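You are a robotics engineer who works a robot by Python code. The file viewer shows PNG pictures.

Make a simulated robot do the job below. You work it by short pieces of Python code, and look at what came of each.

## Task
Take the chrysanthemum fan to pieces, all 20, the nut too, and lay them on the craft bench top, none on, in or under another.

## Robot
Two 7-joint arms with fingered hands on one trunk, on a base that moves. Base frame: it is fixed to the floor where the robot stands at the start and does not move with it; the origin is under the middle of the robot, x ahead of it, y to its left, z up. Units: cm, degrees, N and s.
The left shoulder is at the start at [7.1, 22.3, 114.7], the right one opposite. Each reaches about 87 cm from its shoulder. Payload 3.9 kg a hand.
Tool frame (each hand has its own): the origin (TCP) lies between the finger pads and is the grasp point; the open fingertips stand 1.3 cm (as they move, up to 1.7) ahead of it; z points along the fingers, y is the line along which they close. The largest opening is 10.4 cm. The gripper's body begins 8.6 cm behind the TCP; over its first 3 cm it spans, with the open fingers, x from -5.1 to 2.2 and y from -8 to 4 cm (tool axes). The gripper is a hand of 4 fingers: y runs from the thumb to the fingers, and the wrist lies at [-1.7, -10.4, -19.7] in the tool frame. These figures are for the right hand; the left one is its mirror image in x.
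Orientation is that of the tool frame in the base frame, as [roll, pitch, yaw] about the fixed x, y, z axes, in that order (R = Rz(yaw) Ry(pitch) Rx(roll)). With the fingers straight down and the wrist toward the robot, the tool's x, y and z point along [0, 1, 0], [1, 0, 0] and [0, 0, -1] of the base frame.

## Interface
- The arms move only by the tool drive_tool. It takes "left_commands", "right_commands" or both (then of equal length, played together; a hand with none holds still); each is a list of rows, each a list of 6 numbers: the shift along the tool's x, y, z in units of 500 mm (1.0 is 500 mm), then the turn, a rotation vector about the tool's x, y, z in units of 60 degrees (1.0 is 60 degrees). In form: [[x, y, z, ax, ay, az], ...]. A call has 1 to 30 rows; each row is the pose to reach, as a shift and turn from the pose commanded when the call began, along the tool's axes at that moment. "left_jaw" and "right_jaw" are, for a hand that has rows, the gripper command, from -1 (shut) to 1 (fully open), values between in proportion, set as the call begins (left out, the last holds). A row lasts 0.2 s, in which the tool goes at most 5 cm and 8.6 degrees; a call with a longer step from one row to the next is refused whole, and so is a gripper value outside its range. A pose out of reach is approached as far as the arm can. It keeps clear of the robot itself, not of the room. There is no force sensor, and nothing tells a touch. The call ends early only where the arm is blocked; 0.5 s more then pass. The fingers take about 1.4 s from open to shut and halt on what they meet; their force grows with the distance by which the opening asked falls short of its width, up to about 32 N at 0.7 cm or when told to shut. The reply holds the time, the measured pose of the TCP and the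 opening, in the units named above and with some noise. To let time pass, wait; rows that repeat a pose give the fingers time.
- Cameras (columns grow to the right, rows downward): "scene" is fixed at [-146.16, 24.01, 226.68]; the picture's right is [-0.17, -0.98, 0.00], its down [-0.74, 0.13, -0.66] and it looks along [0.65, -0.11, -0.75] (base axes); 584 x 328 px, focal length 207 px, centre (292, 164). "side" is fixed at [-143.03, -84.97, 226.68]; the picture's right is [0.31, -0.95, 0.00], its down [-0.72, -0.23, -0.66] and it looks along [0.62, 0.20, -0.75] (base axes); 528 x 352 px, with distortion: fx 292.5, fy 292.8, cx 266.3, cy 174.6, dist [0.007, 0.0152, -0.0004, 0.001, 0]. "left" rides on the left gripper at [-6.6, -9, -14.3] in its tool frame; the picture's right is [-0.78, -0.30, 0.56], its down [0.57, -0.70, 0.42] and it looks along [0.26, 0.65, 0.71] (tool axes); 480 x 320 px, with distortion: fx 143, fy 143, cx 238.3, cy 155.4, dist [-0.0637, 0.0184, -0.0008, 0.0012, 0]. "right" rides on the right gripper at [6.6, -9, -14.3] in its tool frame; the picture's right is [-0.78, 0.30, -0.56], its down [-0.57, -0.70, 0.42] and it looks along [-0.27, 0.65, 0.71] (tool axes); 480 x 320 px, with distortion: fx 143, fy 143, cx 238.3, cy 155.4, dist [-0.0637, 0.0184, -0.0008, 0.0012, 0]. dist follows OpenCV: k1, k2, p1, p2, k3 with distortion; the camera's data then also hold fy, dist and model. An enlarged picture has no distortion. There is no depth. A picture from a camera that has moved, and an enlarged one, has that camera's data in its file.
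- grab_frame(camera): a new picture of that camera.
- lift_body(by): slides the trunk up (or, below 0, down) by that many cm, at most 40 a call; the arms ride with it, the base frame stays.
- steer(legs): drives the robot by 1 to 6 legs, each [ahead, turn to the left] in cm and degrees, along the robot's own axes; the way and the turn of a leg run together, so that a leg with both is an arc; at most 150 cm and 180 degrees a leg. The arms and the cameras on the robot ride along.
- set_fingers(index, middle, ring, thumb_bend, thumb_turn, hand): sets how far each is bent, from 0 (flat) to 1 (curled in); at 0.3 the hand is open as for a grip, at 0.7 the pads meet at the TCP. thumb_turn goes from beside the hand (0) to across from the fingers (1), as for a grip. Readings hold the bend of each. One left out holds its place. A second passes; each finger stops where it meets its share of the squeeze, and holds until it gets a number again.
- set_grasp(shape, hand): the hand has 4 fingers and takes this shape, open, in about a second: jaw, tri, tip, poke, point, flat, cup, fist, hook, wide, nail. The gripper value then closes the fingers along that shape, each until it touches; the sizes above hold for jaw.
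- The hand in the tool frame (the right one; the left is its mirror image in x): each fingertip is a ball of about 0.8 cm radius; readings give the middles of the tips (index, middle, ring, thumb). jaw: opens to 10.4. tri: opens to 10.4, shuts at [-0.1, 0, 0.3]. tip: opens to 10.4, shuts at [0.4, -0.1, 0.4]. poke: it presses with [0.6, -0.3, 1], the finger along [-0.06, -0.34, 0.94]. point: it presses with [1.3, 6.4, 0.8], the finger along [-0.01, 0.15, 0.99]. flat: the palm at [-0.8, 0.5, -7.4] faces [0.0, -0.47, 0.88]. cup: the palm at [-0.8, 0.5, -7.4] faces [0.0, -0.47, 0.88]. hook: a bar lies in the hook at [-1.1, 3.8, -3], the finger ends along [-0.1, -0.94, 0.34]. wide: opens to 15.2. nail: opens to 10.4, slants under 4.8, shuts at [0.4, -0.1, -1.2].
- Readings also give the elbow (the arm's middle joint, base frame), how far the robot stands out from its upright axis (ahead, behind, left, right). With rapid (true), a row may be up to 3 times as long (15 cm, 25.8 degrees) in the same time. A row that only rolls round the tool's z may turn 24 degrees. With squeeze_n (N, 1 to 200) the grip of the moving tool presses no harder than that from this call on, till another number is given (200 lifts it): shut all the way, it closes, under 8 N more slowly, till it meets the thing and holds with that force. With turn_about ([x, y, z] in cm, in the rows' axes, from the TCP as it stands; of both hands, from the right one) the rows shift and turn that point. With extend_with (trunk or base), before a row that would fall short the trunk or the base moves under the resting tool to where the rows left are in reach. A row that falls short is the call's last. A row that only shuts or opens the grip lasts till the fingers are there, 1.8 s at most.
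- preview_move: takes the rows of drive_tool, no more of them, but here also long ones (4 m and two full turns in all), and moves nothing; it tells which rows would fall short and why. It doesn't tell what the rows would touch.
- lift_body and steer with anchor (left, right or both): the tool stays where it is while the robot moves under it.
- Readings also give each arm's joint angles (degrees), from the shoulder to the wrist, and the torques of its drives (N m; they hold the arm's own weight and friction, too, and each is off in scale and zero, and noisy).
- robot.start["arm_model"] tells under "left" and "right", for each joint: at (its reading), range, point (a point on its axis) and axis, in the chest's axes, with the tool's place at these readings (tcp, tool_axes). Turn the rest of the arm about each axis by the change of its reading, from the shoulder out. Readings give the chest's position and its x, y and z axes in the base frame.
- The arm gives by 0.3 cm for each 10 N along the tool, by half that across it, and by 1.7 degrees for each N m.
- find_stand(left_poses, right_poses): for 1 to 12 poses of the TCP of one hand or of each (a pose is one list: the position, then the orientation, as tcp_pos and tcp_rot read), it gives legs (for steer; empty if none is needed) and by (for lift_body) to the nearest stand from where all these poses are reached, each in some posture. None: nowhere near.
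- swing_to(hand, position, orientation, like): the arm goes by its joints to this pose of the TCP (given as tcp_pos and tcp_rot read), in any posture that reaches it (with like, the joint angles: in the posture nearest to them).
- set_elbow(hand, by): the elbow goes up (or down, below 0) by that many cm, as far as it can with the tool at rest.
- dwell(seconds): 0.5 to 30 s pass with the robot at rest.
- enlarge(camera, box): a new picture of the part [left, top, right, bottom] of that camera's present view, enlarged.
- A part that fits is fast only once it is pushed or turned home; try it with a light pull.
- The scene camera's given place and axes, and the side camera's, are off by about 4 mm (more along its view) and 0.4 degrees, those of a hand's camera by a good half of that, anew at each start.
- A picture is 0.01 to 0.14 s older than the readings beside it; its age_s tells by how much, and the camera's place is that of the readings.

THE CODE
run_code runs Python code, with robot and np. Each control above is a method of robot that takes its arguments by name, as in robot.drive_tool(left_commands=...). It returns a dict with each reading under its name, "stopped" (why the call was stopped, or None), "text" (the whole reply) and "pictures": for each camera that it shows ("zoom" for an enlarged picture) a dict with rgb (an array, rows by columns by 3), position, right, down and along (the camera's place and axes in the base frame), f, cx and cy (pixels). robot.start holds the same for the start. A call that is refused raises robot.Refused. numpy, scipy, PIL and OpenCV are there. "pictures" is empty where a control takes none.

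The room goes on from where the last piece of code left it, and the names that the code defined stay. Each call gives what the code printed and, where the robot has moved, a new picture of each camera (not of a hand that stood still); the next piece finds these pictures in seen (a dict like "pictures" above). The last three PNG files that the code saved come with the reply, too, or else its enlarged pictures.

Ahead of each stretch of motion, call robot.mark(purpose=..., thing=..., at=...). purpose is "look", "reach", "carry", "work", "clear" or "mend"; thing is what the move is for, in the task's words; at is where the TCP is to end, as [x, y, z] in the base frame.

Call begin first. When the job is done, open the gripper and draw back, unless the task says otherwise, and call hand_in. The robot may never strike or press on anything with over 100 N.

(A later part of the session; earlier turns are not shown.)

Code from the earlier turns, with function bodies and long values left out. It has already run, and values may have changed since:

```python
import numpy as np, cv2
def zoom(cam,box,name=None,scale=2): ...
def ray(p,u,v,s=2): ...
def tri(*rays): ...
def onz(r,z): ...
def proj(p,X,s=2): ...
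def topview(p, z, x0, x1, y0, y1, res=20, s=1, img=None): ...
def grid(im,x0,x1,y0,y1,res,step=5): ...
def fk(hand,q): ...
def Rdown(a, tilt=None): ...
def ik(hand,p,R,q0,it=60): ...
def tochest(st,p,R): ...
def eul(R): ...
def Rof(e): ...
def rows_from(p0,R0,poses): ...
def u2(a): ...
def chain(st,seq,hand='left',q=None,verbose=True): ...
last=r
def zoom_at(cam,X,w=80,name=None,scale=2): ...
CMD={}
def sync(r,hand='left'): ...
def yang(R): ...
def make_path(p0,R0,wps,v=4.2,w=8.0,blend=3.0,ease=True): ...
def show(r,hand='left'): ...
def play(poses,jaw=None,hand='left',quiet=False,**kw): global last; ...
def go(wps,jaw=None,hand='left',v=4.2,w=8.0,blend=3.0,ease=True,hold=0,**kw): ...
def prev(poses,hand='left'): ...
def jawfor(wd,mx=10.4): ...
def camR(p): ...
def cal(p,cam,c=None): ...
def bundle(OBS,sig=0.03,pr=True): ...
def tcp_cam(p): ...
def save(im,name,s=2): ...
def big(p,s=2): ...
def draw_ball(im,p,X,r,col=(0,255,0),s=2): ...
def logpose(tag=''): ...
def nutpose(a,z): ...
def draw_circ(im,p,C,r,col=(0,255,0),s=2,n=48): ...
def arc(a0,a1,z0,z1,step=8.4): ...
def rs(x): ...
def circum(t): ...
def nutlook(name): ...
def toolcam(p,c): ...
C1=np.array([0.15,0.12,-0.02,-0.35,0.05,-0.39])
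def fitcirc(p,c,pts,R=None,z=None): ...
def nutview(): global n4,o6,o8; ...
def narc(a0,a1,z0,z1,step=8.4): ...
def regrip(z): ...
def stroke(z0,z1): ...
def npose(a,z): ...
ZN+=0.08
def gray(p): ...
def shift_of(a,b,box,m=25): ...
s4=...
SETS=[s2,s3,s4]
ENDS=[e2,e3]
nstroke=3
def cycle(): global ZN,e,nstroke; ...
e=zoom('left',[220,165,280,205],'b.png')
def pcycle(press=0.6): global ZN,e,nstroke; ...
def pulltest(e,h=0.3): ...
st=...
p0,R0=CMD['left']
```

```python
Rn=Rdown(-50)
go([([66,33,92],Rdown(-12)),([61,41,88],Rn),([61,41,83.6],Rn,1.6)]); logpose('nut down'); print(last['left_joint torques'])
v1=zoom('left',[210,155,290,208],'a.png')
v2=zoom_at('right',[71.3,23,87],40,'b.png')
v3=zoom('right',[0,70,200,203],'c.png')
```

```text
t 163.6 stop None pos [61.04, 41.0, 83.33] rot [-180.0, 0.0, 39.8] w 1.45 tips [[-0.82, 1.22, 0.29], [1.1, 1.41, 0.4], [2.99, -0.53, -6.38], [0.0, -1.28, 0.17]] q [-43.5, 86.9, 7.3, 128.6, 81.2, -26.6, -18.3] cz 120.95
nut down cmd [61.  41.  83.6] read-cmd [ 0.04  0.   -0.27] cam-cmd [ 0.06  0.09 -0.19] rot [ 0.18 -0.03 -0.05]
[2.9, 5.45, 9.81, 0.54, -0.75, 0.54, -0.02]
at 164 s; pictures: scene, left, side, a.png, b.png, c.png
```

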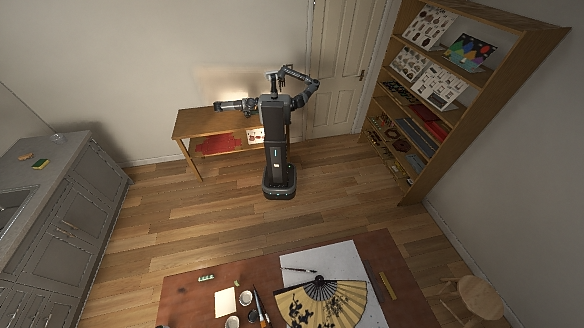

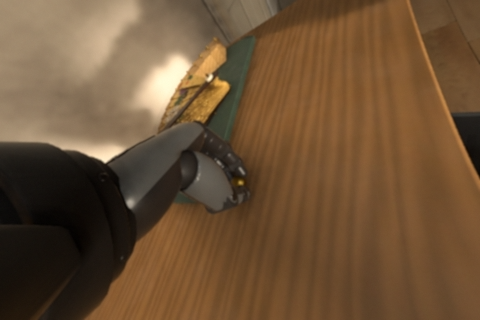

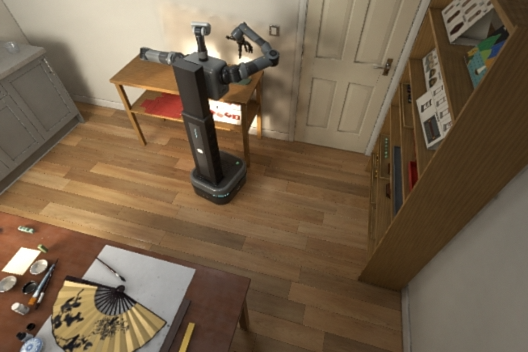

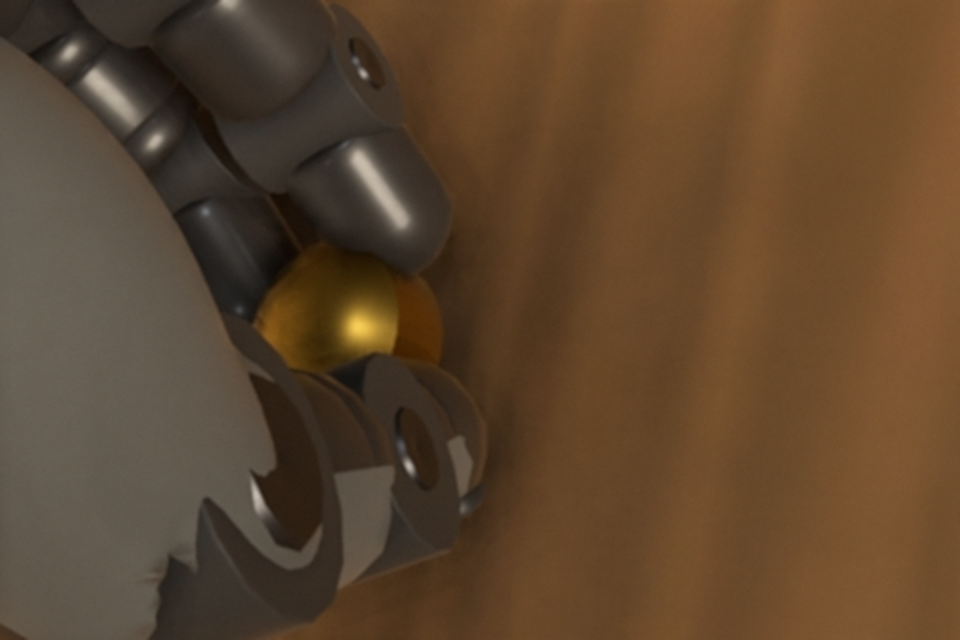

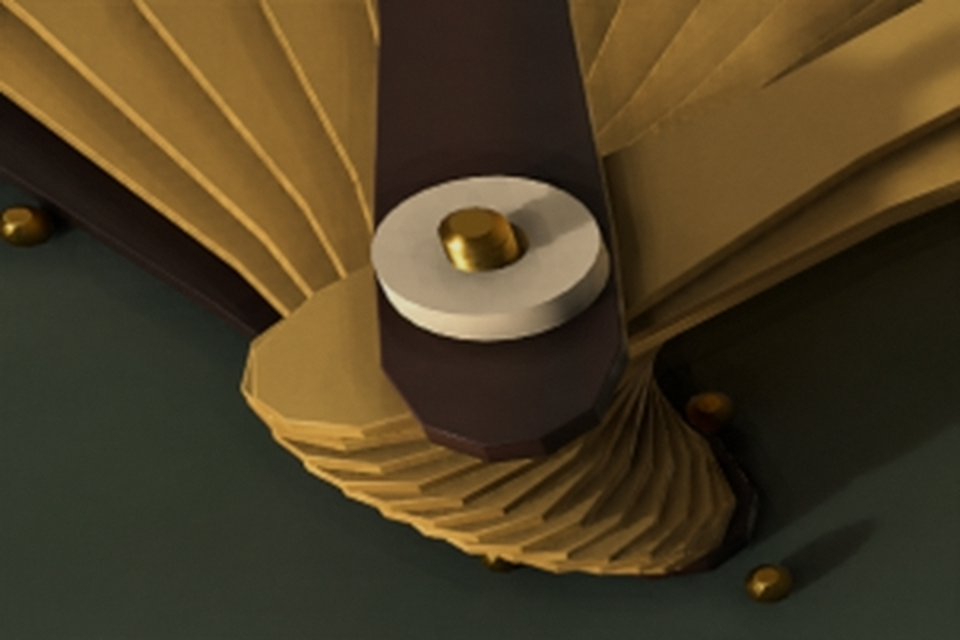

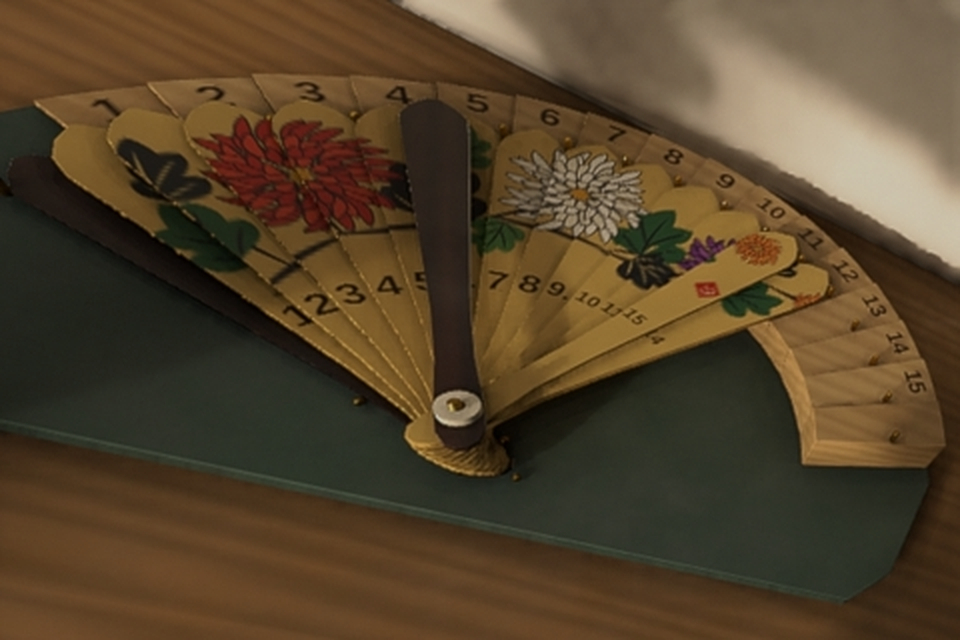

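```python
v4=zoom_at('left',[71.3,23,86],50,'a.png')
v5=zoom('left',[150,35,260,135],'b.png')
play([(np.array([61,41,83.35]),Rn),(np.array([61,41,83.15]),Rn)]); logpose('touch'); print(last['left_joint torques'])
v6=zoom('left',[210,155,290,208]); print(shift_of(v1,v6,(250,20,450,300)),shift_of(v1,v6,(130,120,220,180)))
```

```text
t 164.4 stop None pos [61.12, 40.71, 83.13] rot [-180.0, -0.2, 40.0] w 1.46 tips [[-0.82, 1.22, 0.29], [1.18, 1.3, 0.33], [2.99, -0.53, -6.38], [0.0, -1.28, 0.17]] q [-42.4, 86.9, 5.7, 128.5, 80.0, -26.3, -17.4] cz 120.92
touch cmd [61.   41.   83.15] read-cmd [ 0.12 -0.29 -0.02] cam-cmd [ 0.09 -0.21  0.27] rot [ 0.11 -0.1   0.07]
[2.31, 5.93, 7.56, 0.29, -0.56, 0.4, -0.08]
((-8, -1), 0.98) ((-1, 1), 0.99)
at 164 s; pictures: scene, side, a.png, b.png
```

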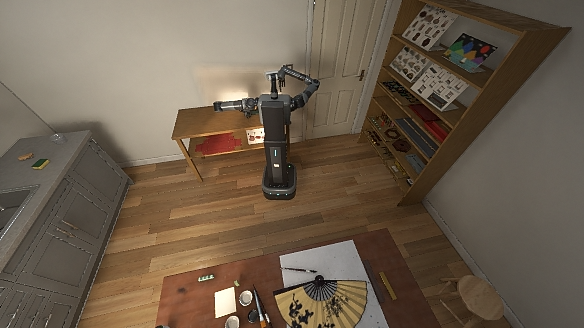

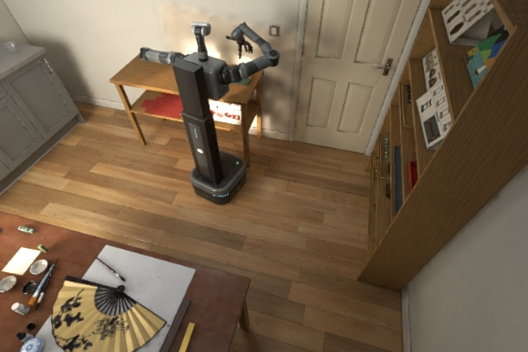

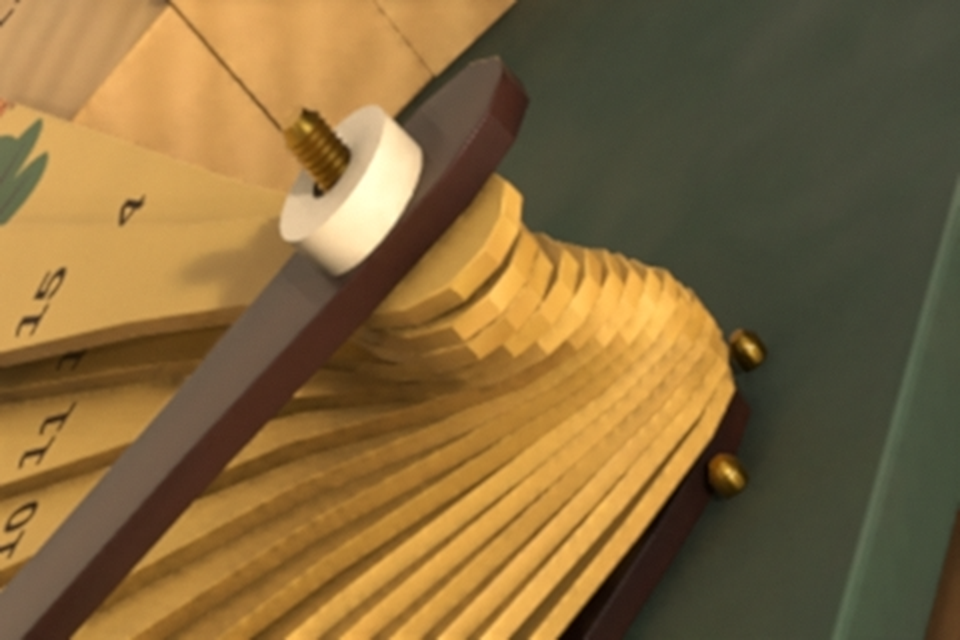

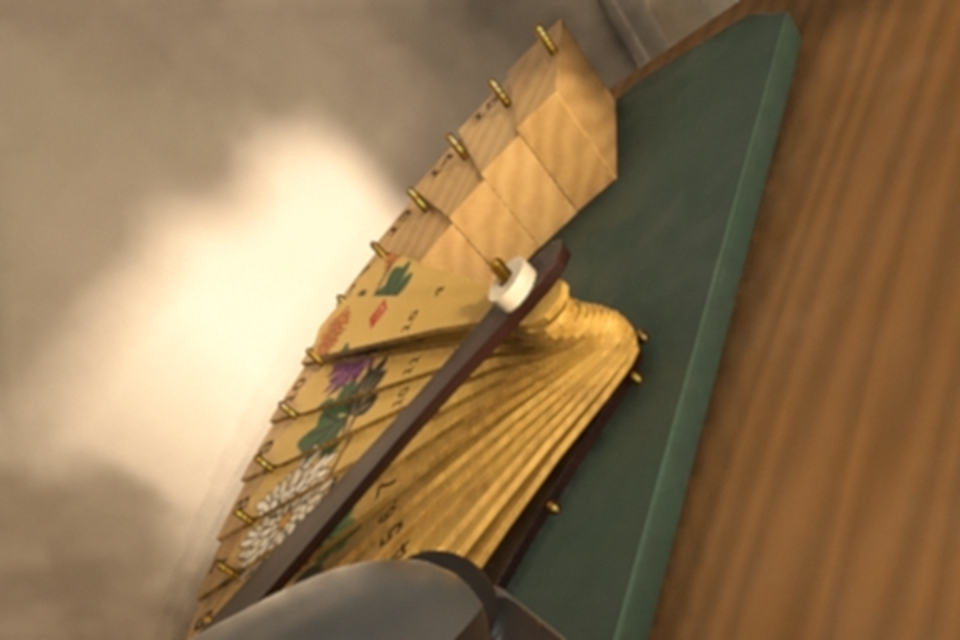

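```python
cv4=cal(v4,'left'); cv2_=cal(v2,'right')
WT=tri(ray(cv4,337,174),ray(cv2_,486,245)); PTOP=tri(ray(cv4,300,120),ray(cv2_,476,222))
print('washer top',WT,'post top',PTOP,'ballA',tri(ray(cv4,747,347),ray(cv2_,769,581)),'butt',tri(ray(cv4,497,60),ray(cv2_,490,447)))
robot.mark(purpose='clear',thing='nut',at=[62,39,90])
play([(np.array([61,41,83.4]),Rn)],jaw=jawfor(3.8),quiet=True)
go([([61,41,87],Rn),([63,37,92],Rdown(-35))],ease=False)
robot.mark(purpose='reach',thing='washer',at=[71.3,23,88])
r=robot.set_grasp(shape='nail',hand='left'); last=r; show(r)
```

```text
washer top (array([71.45, 23.16, 87.95]), [0.12, 0.12]) post top (array([71.41, 23.12, 88.56]), [0.14, 0.14]) ballA (array([70.63, 20.8 , 83.09]), [0.08, 0.08]) butt (array([69.71, 22.11, 87.73]), [0.07, 0.07])
t 166.3 stop None pos [62.89, 36.87, 91.8] rot [-179.9, -0.1, 54.9] w 3.81 tips [[-0.96, 2.67, 0.39], [1.11, 2.7, 0.39], [2.96, -0.74, -5.42], [-0.05, -2.84, 0.28]] q [-45.7, 83.6, 19.0, 139.9, 59.4, -38.9, 18.9] cz 120.89
t 167.2 stop None pos [62.89, 36.91, 91.86] rot [-180.0, 0.0, 54.8] w 9.26 tips [[-1.19, 5.82, 0.35], [1.11, -0.38, -4.24], [2.96, -0.74, -5.42], [0.01, -5.92, 0.12]] q [-45.8, 83.6, 19.1, 139.8, 59.6, -38.7, 18.6] cz 120.89
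at 167 s; pictures: scene, left, side
```

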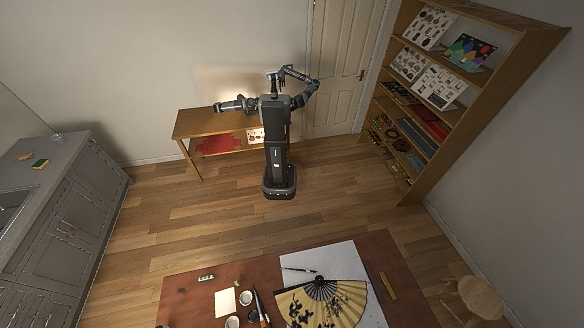

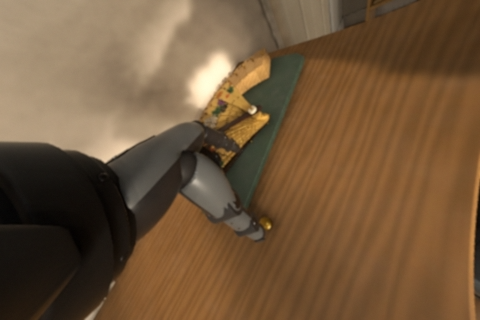

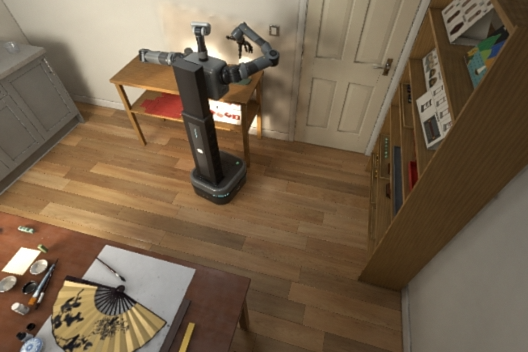

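```python
POST=np.array([71.35,23.1])
Rw=Rdown(-62)
go([(np.r_[POST,91.5]-Rw@np.array([-0.4,-0.1,0]),Rw)],jaw=jawfor(2.6),hold=1); logpose('hover')
k1=zoom('left',[205,155,285,208],'a.png')
k2=zoom_at('right',[71.3,23,90],56,'b.png')
```

```text
t 169.4 stop None pos [71.48, 23.04, 91.51] rot [179.8, -0.1, 27.9] w 2.64 tips [[-0.91, 1.85, -1.21], [1.07, -0.26, -4.62], [2.99, -0.72, -5.5], [-0.17, -2.25, -1.38]] q [21.5, 73.3, -32.0, 123.0, 74.7, -52.1, -4.7] cz 120.45
hover cmd [71.75 23.2  91.5 ] read-cmd [-0.27 -0.16  0.01] cam-cmd [-0.13 -0.01  0.12] rot [-0.05 -0.25 -0.1 ]
at 169 s; pictures: scene, left, side, a.png, b.png
```

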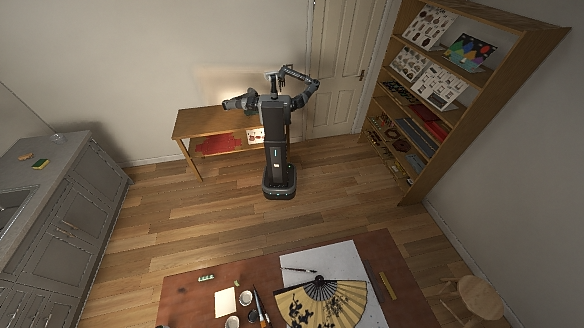

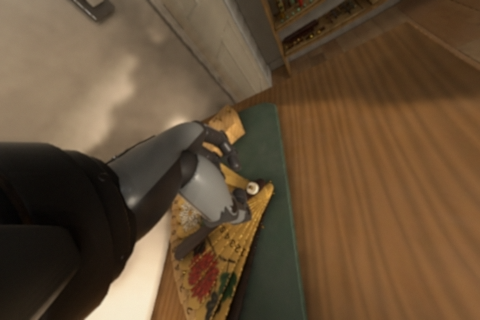

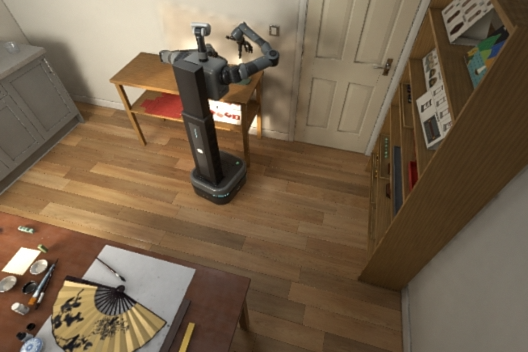

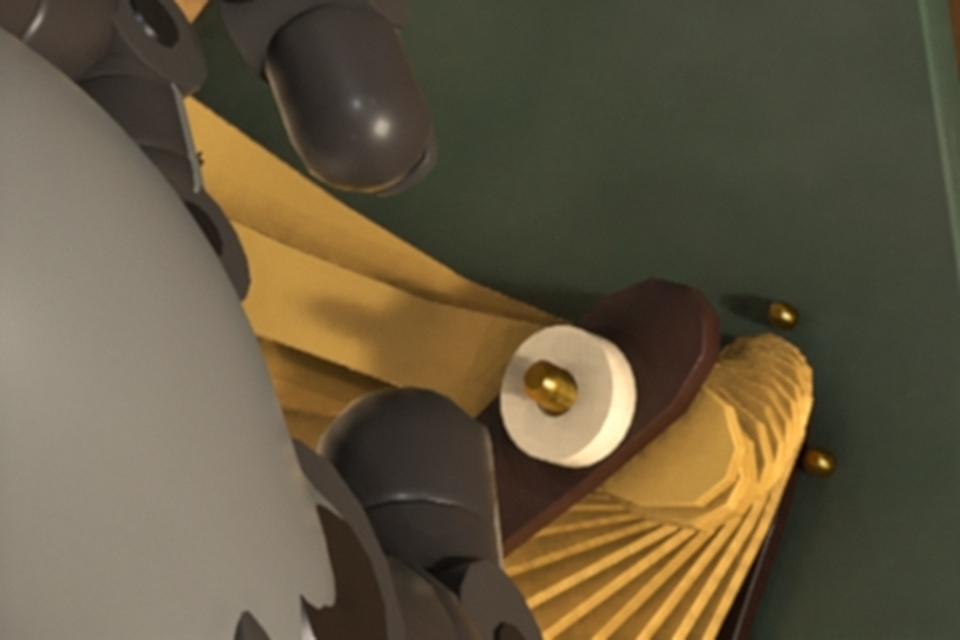

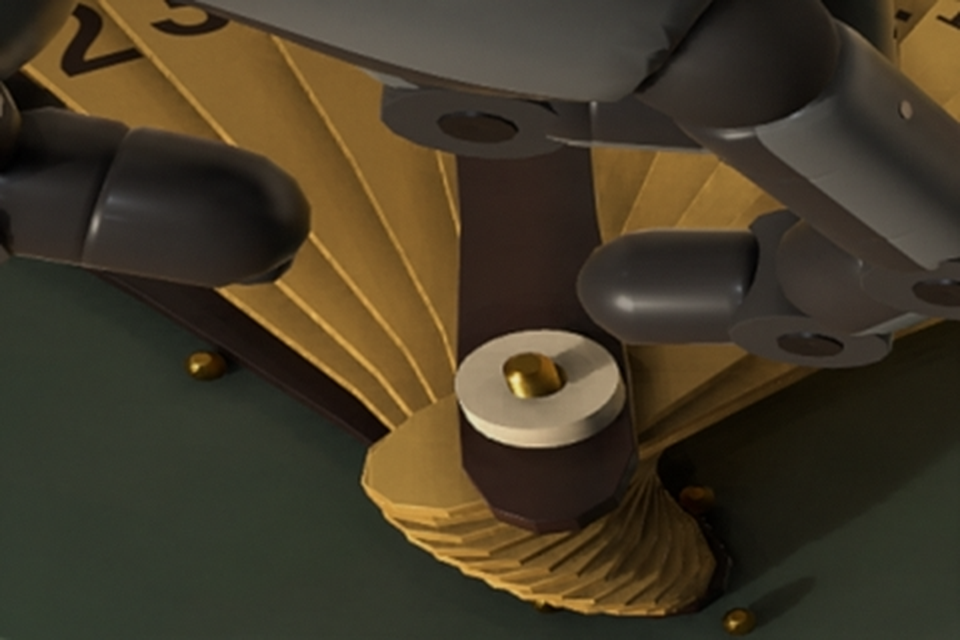

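```python
k3=zoom('left',[222,152,252,174])
im=big(k3); im=np.clip(im.astype(float)*1.6,0,255).astype(np.uint8)
draw_ball(im,toolcam(k3,C1),np.array(last['left_fingertips'][0]),0.75)
save(im,'a.png')
k4=zoom_at('right',CMD['left'][0]+Rw@np.array([-0.5,0,-1.0]),44)
im=big(k4); im=np.clip(im.astype(float)*1.7,0,255).astype(np.uint8); pc,Rc=tcp_cam(k1)
for t in (0,3): draw_ball(im,cal(k4,'right'),pc+Rc@np.array(last['left_fingertips'][t]),0.75)
save(im,'b.png')
k5=zoom_at('scene',CMD['left'][0],40,'c.png')
```

```text
at 169 s; pictures: a.png, b.png, c.png
```

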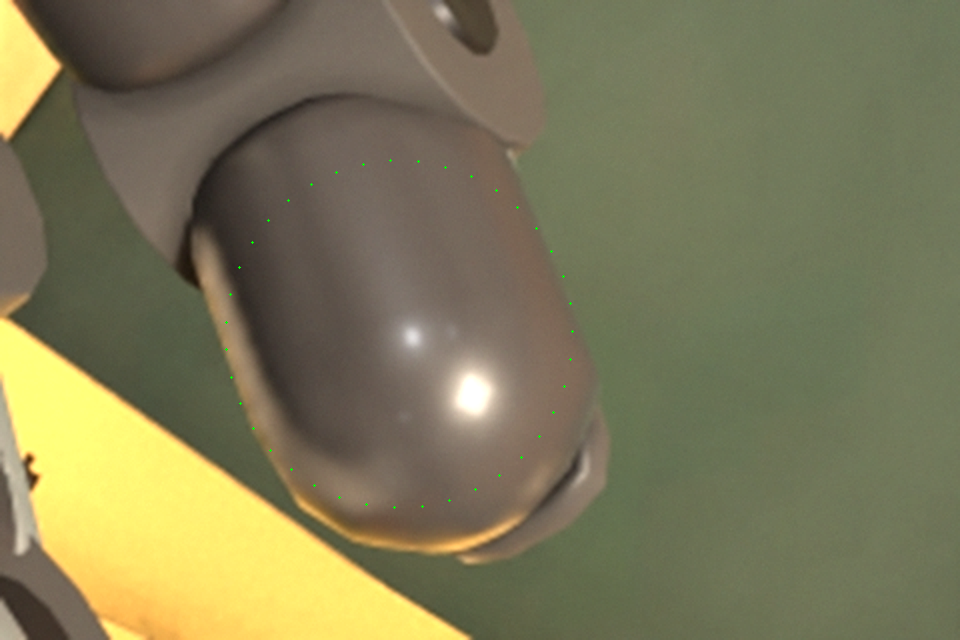

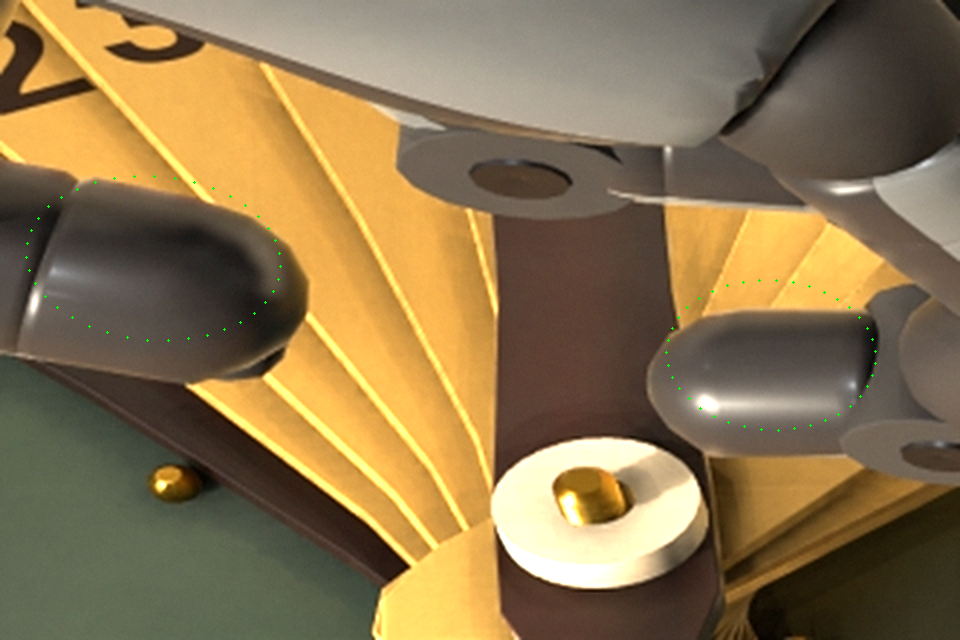

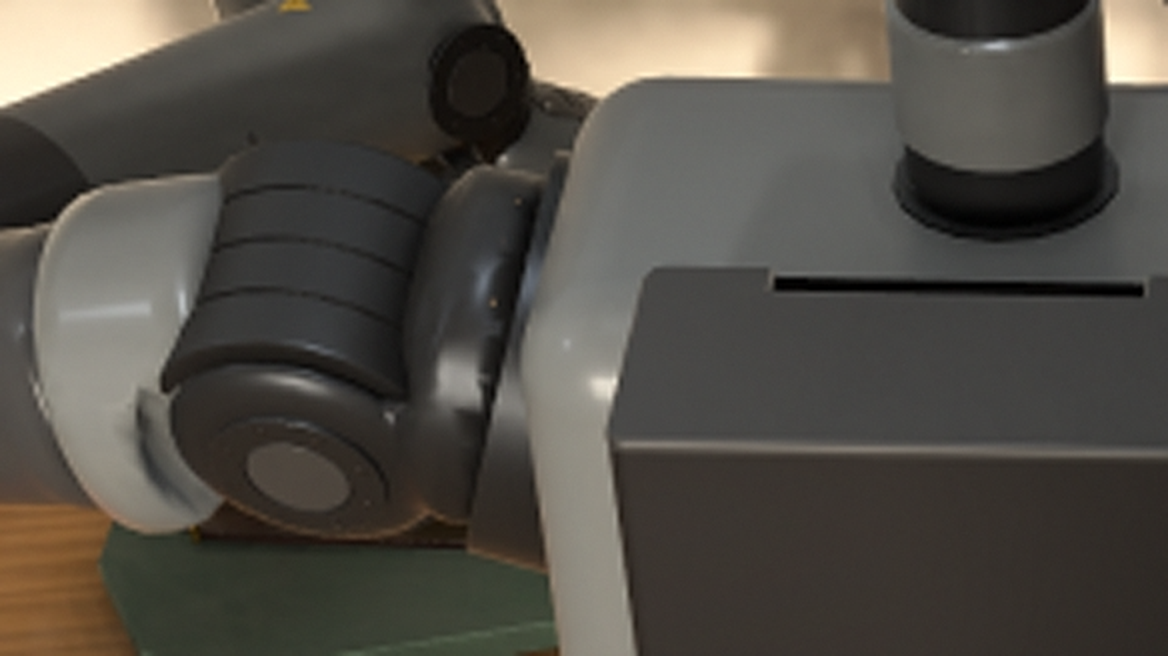

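```python
def ray_tool_L(p,u,v): return ray(toolcam(p,C1),u,v)
def ray_tool_R(p,u,v,pl,du=0,dv=0):
    o,d=ray(cal(p,'right'),u-du,v-dv); pc,Rc=tcp_cam(pl); return Rc.T@(o-pc),Rc.T@d
print('washer top',tri(ray_tool_L(k1,555,390),ray_tool_R(k4,596,504,k1,3,27)))
print('post top',tri(ray_tool_L(k1,541,378),ray_tool_R(k4,583,483,k1,3,27)))
print('ballA',tri(ray_tool_L(k1,782,314),ray_tool_R(k2,738,620,k1,2,21)))
print('ballB',ray_tool_L(k1,819,461))
wr=[(500,400),(512,355),(540,330),(565,324),(595,337),(610,370),(605,415),(585,450),(555,462),(520,445)]
print(fitcirc(k1,C1,wr,z=3.4),fitcirc(k1,C1,wr,R=0.8))
# nail edge of index
o,d=ray_tool_L(k3,545,530); print('nail',o+d*(-0.91-o[0])/d[0])
o,d=ray_tool_L(k3,462,562); print('nail',o+d*(-0.5-o[2])/d[2]); o,d=ray_tool_L(k3,608,480); print('nail',o+d*(-0.5-o[2])/d[2])
```

```text
washer top (array([-0.22, -0.01,  3.06]), [0.02, 0.02])
post top (array([-0.27, -0.04,  2.54]), [0.02, 0.02])
ballA (array([-2.  ,  1.67,  7.89]), [0.01, 0.01])
ballB (array([ -6.67273071,  -9.1116865 , -14.19981511]), array([0.21244446, 0.35759107, 0.90939319]))
(array([-0.07,  0.17,  0.8 ]), np.float64(0.047)) (array([ -6.  ,  -8.68, -14.2 ]), np.float64(0.0))
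nail [-0.91        1.07997263 -0.47665268]
nail [-0.49795475  1.17547273 -0.5       ]
nail [-1.27846972  1.09141817 -0.5       ]
at 169 s; pictures: none, as the robot has not moved
```

```python
p0,R0=CMD['left']
pw=p0+R0@np.array([0.28,0.14,3.8])
robot.mark(purpose='reach',thing='washer',at=pw.round(1).tolist())
go([(pw+[0,0,1.5],R0),(pw,R0,1.0)],blend=0.5); logpose('washer')
k1=zoom('left',[212,158,262,191],'a.png')
k4=zoom_at('right',[71.4,23.1,88],44,'b.png')
```

```text
t 170.5 stop None pos [71.88, 23.13, 87.62] rot [179.8, -0.1, 27.9] w 2.6 tips [[-0.87, 1.92, -1.19], [1.07, -0.26, -4.62], [2.98, -0.71, -5.44], [-0.13, -2.2, -1.33]] q [20.5, 69.6, -35.6, 119.4, 70.5, -49.5, -6.3] cz 120.45
washer cmd [72.06 23.21 87.7 ] read-cmd [-0.18 -0.08 -0.08] cam-cmd [-0.1  -0.23 -0.11] rot [-0.07 -0.27  0.01]
at 171 s; pictures: scene, left, side, a.png, b.png
```

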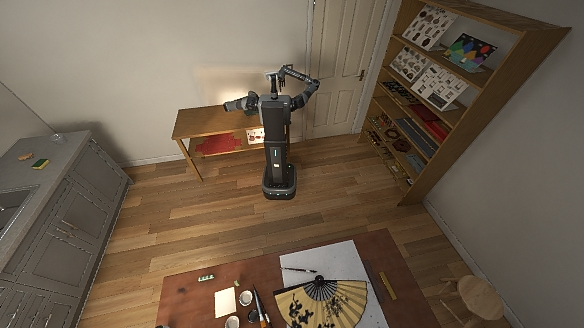

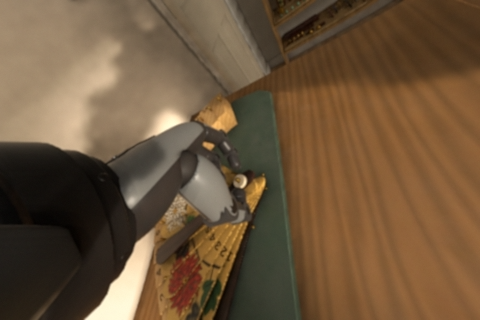

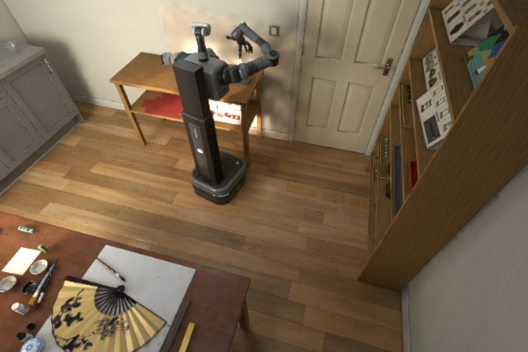

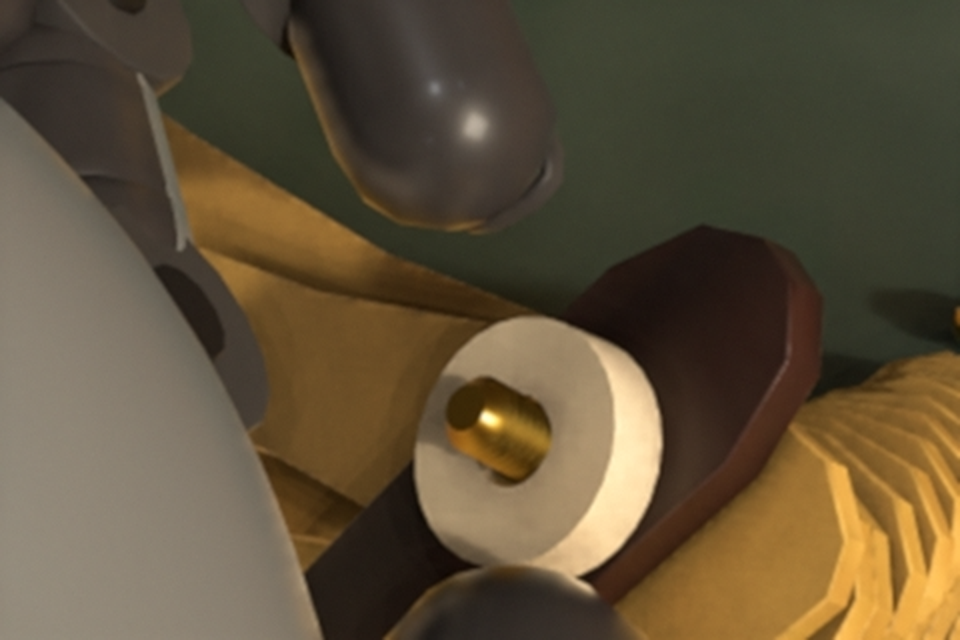

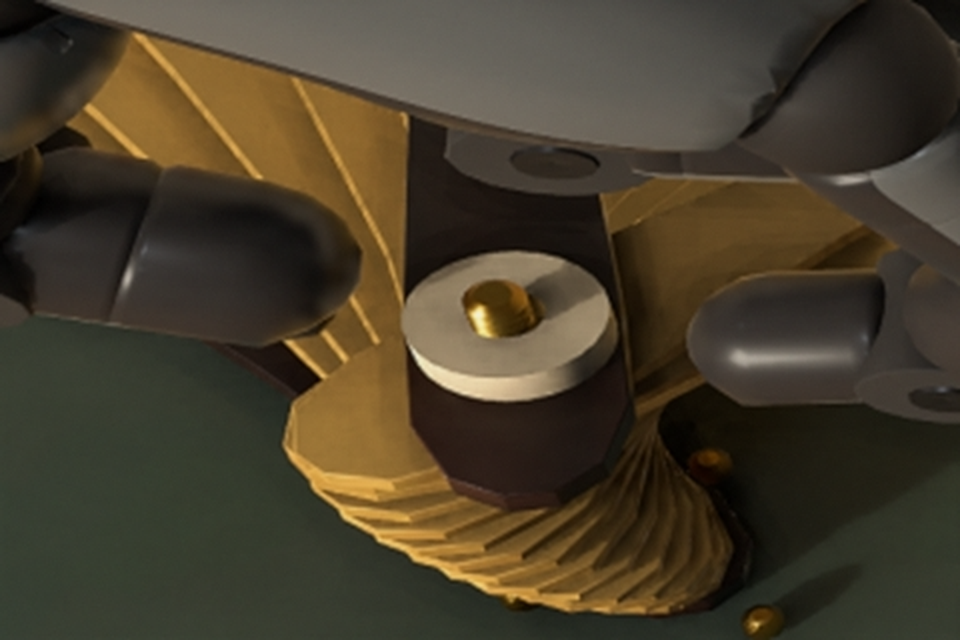

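```python
def tipoff(pr,pl,th,ix):
    pc,Rc=tcp_cam(pl); T=last['left_fingertips']; c=cal(pr,'right')
    a=proj(c,pc+Rc@(np.array(T[3])+[0,0.95,0.15])); b=proj(c,pc+Rc@(np.array(T[0])+[0,-0.92,0.15]))
    return ((np.array(th)-a)+(np.array(ix)-b))/2,(np.array(th)-a).round(0),(np.array(ix)-b).round(0)
off=tipoff(k4,k1,(362,262),(688,338)); print(off)
print('washer top',tri(ray_tool_L(k1,515,441),ray_tool_R(k4,507,314,k1,*off[0])))
print('post top',tri(ray_tool_L(k1,465,405),ray_tool_R(k4,494,293,k1,*off[0])))
```

```text
(array([-2.09713735,  9.90465773]), array([-19.,   6.]), array([15., 13.]))
washer top (array([-0.46, -0.34, -0.7 ]), [0.0, 0.0])
post top (array([-0.53, -0.35, -1.34]), [0.0, 0.0])
at 171 s; pictures: none, as the robot has not moved
```

```python
p0,R0=CMD['left']
play([(p0+R0@np.array([0,-0.12,0]),R0)],jaw=-1,squeeze_n=5); logpose('pinch')
k1=zoom('left',[212,158,262,191],'a.png')
k4=zoom_at('right',[71.4,23.1,88],44,'b.png')
```

```text
t 171.2 stop None pos [71.83, 23.07, 87.55] rot [179.8, -0.1, 27.9] w 1.62 tips [[-0.84, 1.26, -1.18], [1.07, -0.26, -4.62], [2.98, -0.71, -5.44], [-0.16, -1.69, -1.31]] q [20.2, 69.8, -35.5, 119.5, 70.6, -49.4, -6.4] cz 120.45
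pinch cmd [72.01 23.31 87.7 ] read-cmd [-0.18 -0.24 -0.15] cam-cmd [-0.19 -0.14  0.03] rot [-0.11 -0.18  0.09]
at 172 s; pictures: scene, left, side, a.png, b.png
```

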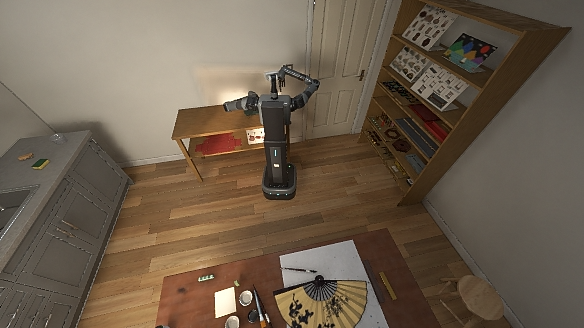

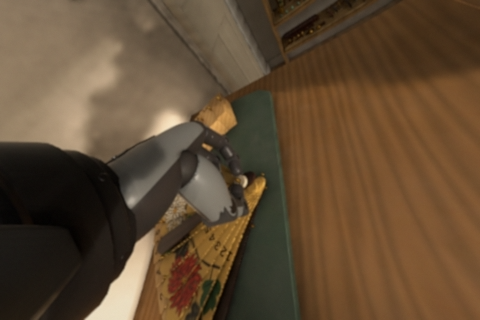

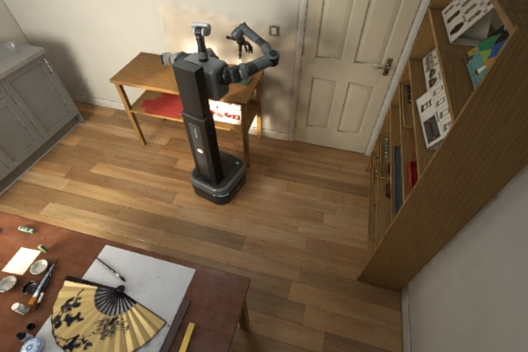

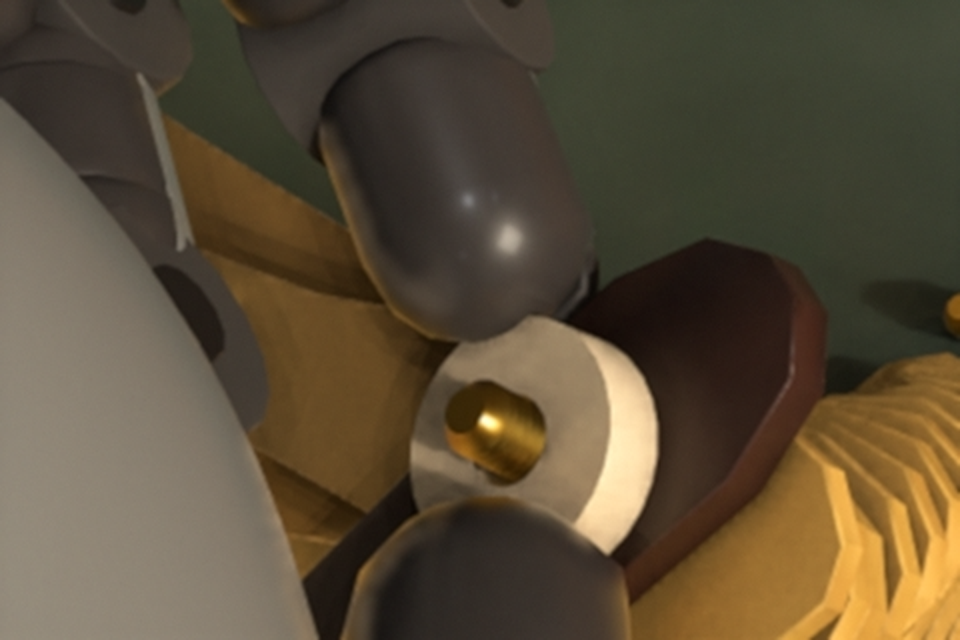

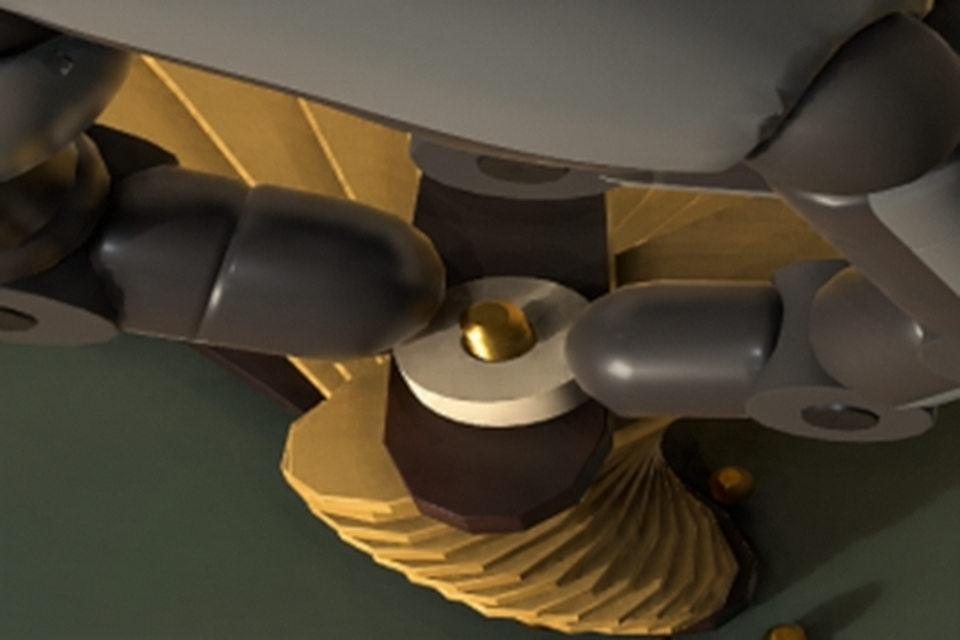

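```python
robot.mark(purpose='carry',thing='washer',at=[55,41,82])
p0,R0=CMD['left']
play([(p0+[0,0,0.5],R0),(p0+[0,0,1.2],R0),(p0+[0,0,1.8],R0)]); logpose('lift')
k1=zoom('left',[212,158,272,198],'a.png')
k4=zoom_at('right',[71.4,23.1,88],44,'b.png')
```

```text
t 173.0 stop None pos [71.92, 23.2, 89.41] rot [179.8, -0.2, 27.9] w 0.82 tips [[-0.82, 0.86, -1.18], [1.17, -0.21, -5.46], [3.06, -0.5, -6.29], [-0.15, -1.58, -1.29]] q [21.0, 71.3, -33.8, 120.8, 72.7, -50.8, -5.9] cz 120.45
lift cmd [72.01 23.31 89.5 ] read-cmd [-0.09 -0.11 -0.09] cam-cmd [-0.14  0.08 -0.05] rot [-0.04 -0.12  0.12]
at 173 s; pictures: scene, left, side, a.png, b.png
```

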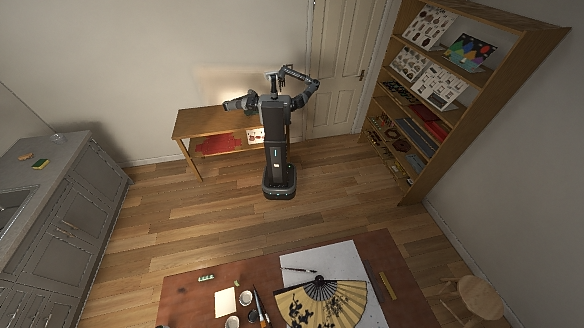

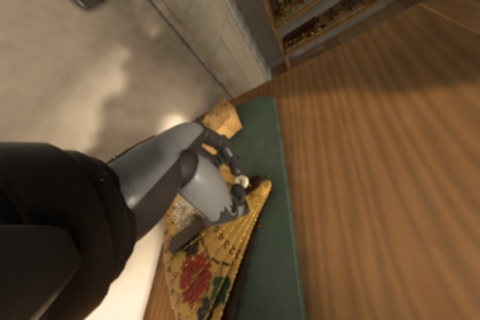

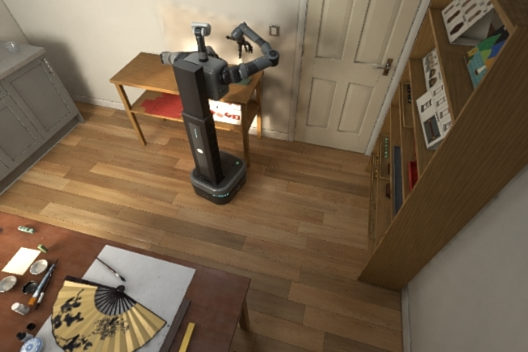

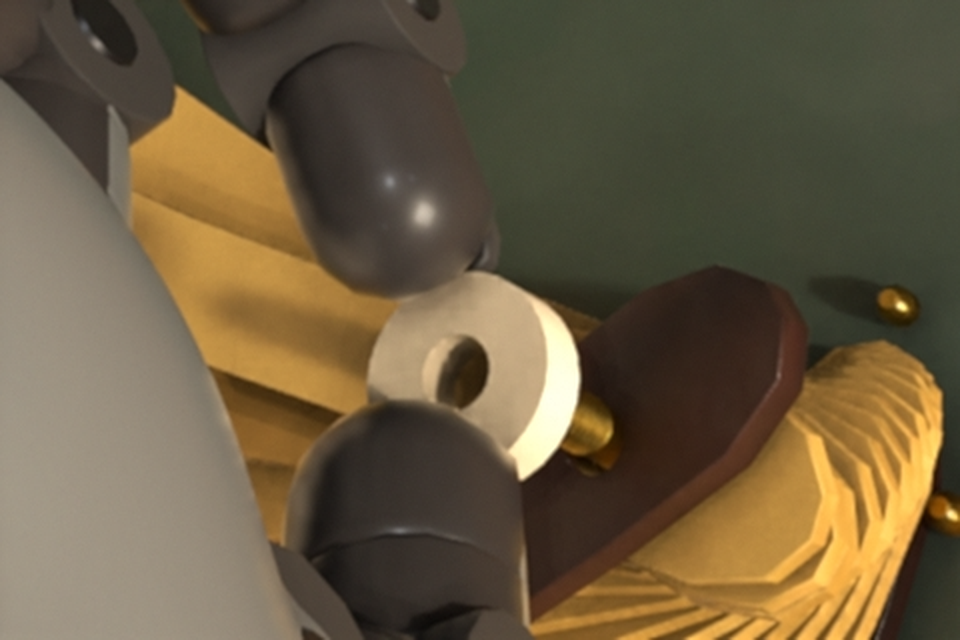

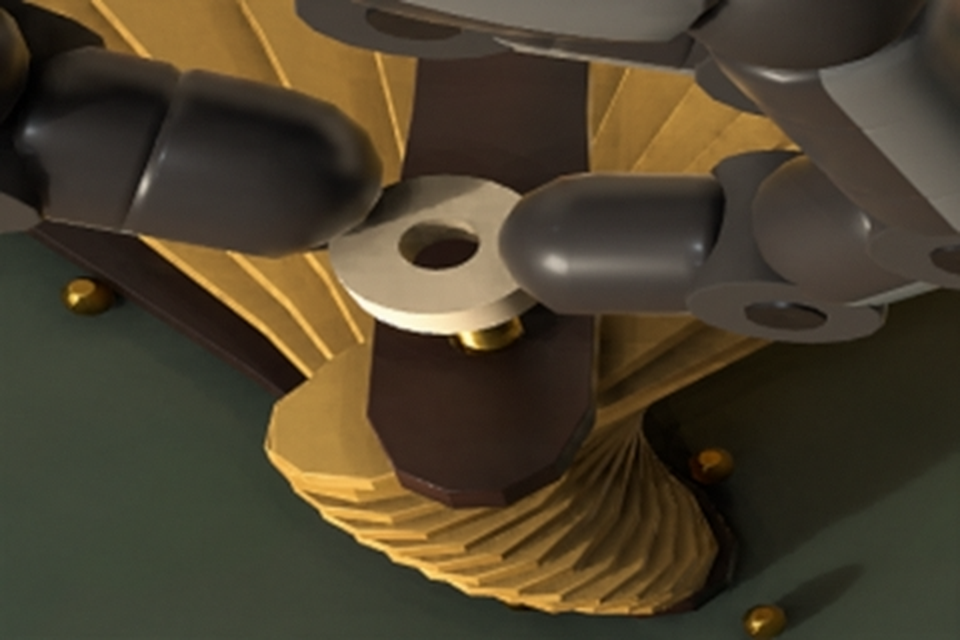

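```python
robot.mark(purpose='carry',thing='washer',at=[61.5,34.5,82.1])
p0,R0=CMD['left']
go([(p0+[-0.5,0.3,0.8],R0),([62.5,33.5,88],R0),([61.5,34.5,84],R0),([61.5,34.5,82.15],R0,1.0)],blend=2); logpose('down'); print(last['left_joint torques'])
k1=zoom('left',[205,150,285,203],'a.png')
k4=zoom_at('right',[61,35,82.3],50,'b.png')
```

```text
t 175.0 stop None pos [61.58, 34.24, 81.99] rot [179.8, -0.1, 27.9] w 0.65 tips [[-0.8, 0.89, -1.12], [1.17, -0.21, -5.46], [3.06, -0.5, -6.29], [-0.02, -1.58, -1.34]] q [-14.6, 92.6, -21.8, 129.9, 80.7, -25.0, -19.4] cz 120.45
down cmd [61.5  34.5  82.15] read-cmd [ 0.08 -0.26 -0.16] cam-cmd [ 0.14 -0.07  0.1 ] rot [-0.11 -0.16  0.08]
[5.1, 7.87, 9.62, 0.55, -0.69, 0.58, -0.04]
at 175 s; pictures: scene, left, side, a.png, b.png
```

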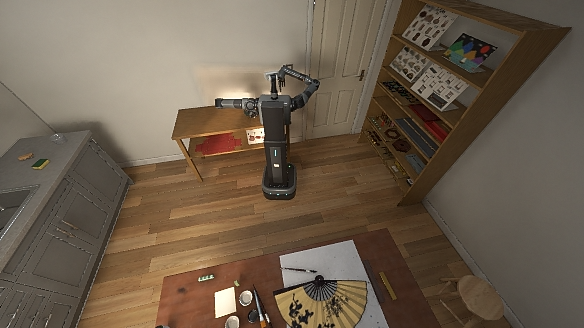

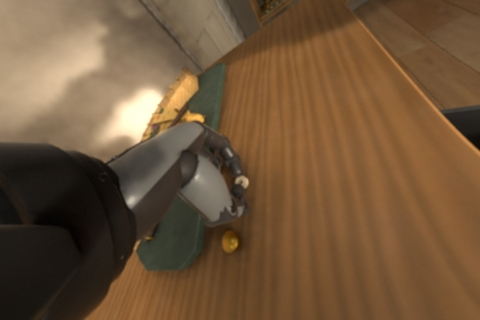

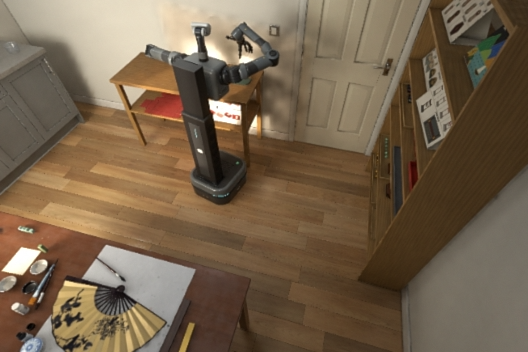

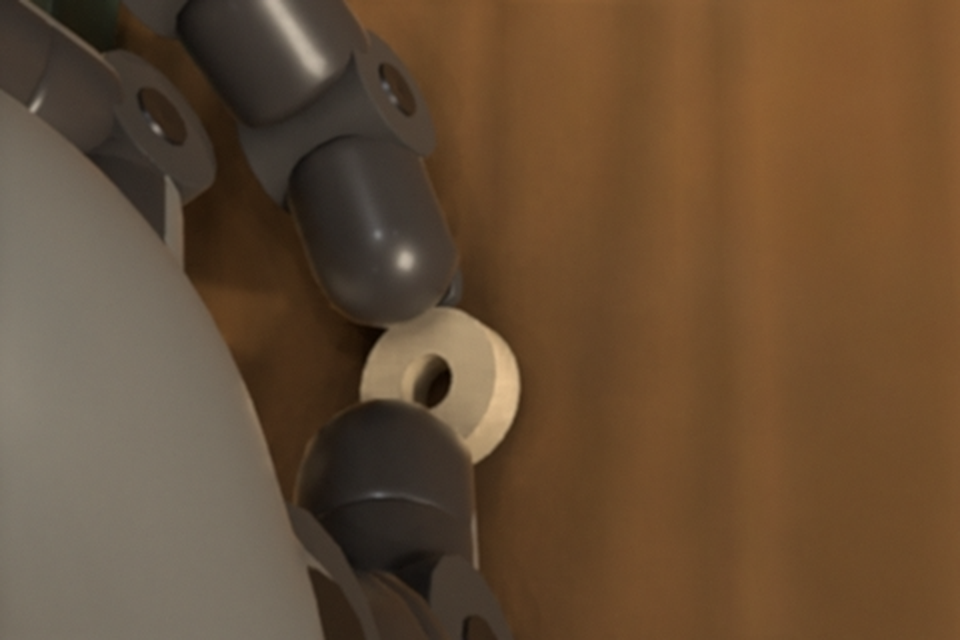

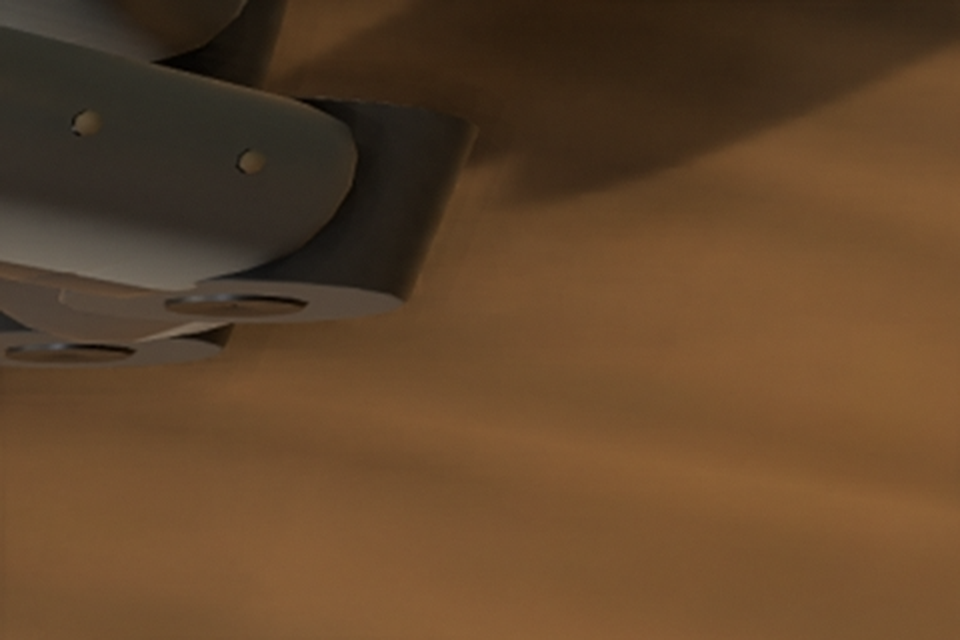

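```python
robot.mark(purpose='clear',thing='washer',at=[61.5,34.5,85])
p0,R0=CMD['left']
play([(p0-[0,0,0.05],R0)],jaw=jawfor(3.2),quiet=True)
PC=np.array([-0.52,-0.17,0.0])   # pinch centre in the tool frame
def slatpose(th,r,z):
    R=Rdown(th-90); return (np.r_[POST+r*u2(th),z]-R@PC,R)
POST=np.array([71.5,23.15])
tp=slatpose(24,9.3,90.0)
robot.mark(purpose='reach',thing='top guard',at=tp[0].round(1).tolist())
go([(p0+[0,0,3],R0),([68,32,91],R0),tp],blend=3); logpose('hover')
g1=zoom('left',[170,95,330,202],'a.png')
g2=zoom('right',[20,80,180,187],'b.png')
g3=zoom('left',[150,170,290,263],'c.png')
```

```text
t 178.1 stop None pos [80.53, 26.48, 89.86] rot [179.8, 0.1, 23.8] w 3.19 tips [[-0.92, 2.32, -1.1], [1.11, -0.36, -4.61], [3.0, -0.64, -5.43], [0.02, -2.48, -1.32]] q [32.4, 63.5, -33.5, 98.1, 86.6, -58.7, -27.8] cz 120.45
hover cmd [80.54 26.99 90.  ] read-cmd [-0.01 -0.51 -0.14] cam-cmd [ 0.16 -0.34  0.04] rot [-0.22  0.14 -0.09]
at 178 s; pictures: scene, left, side, a.png, b.png, c.png
```

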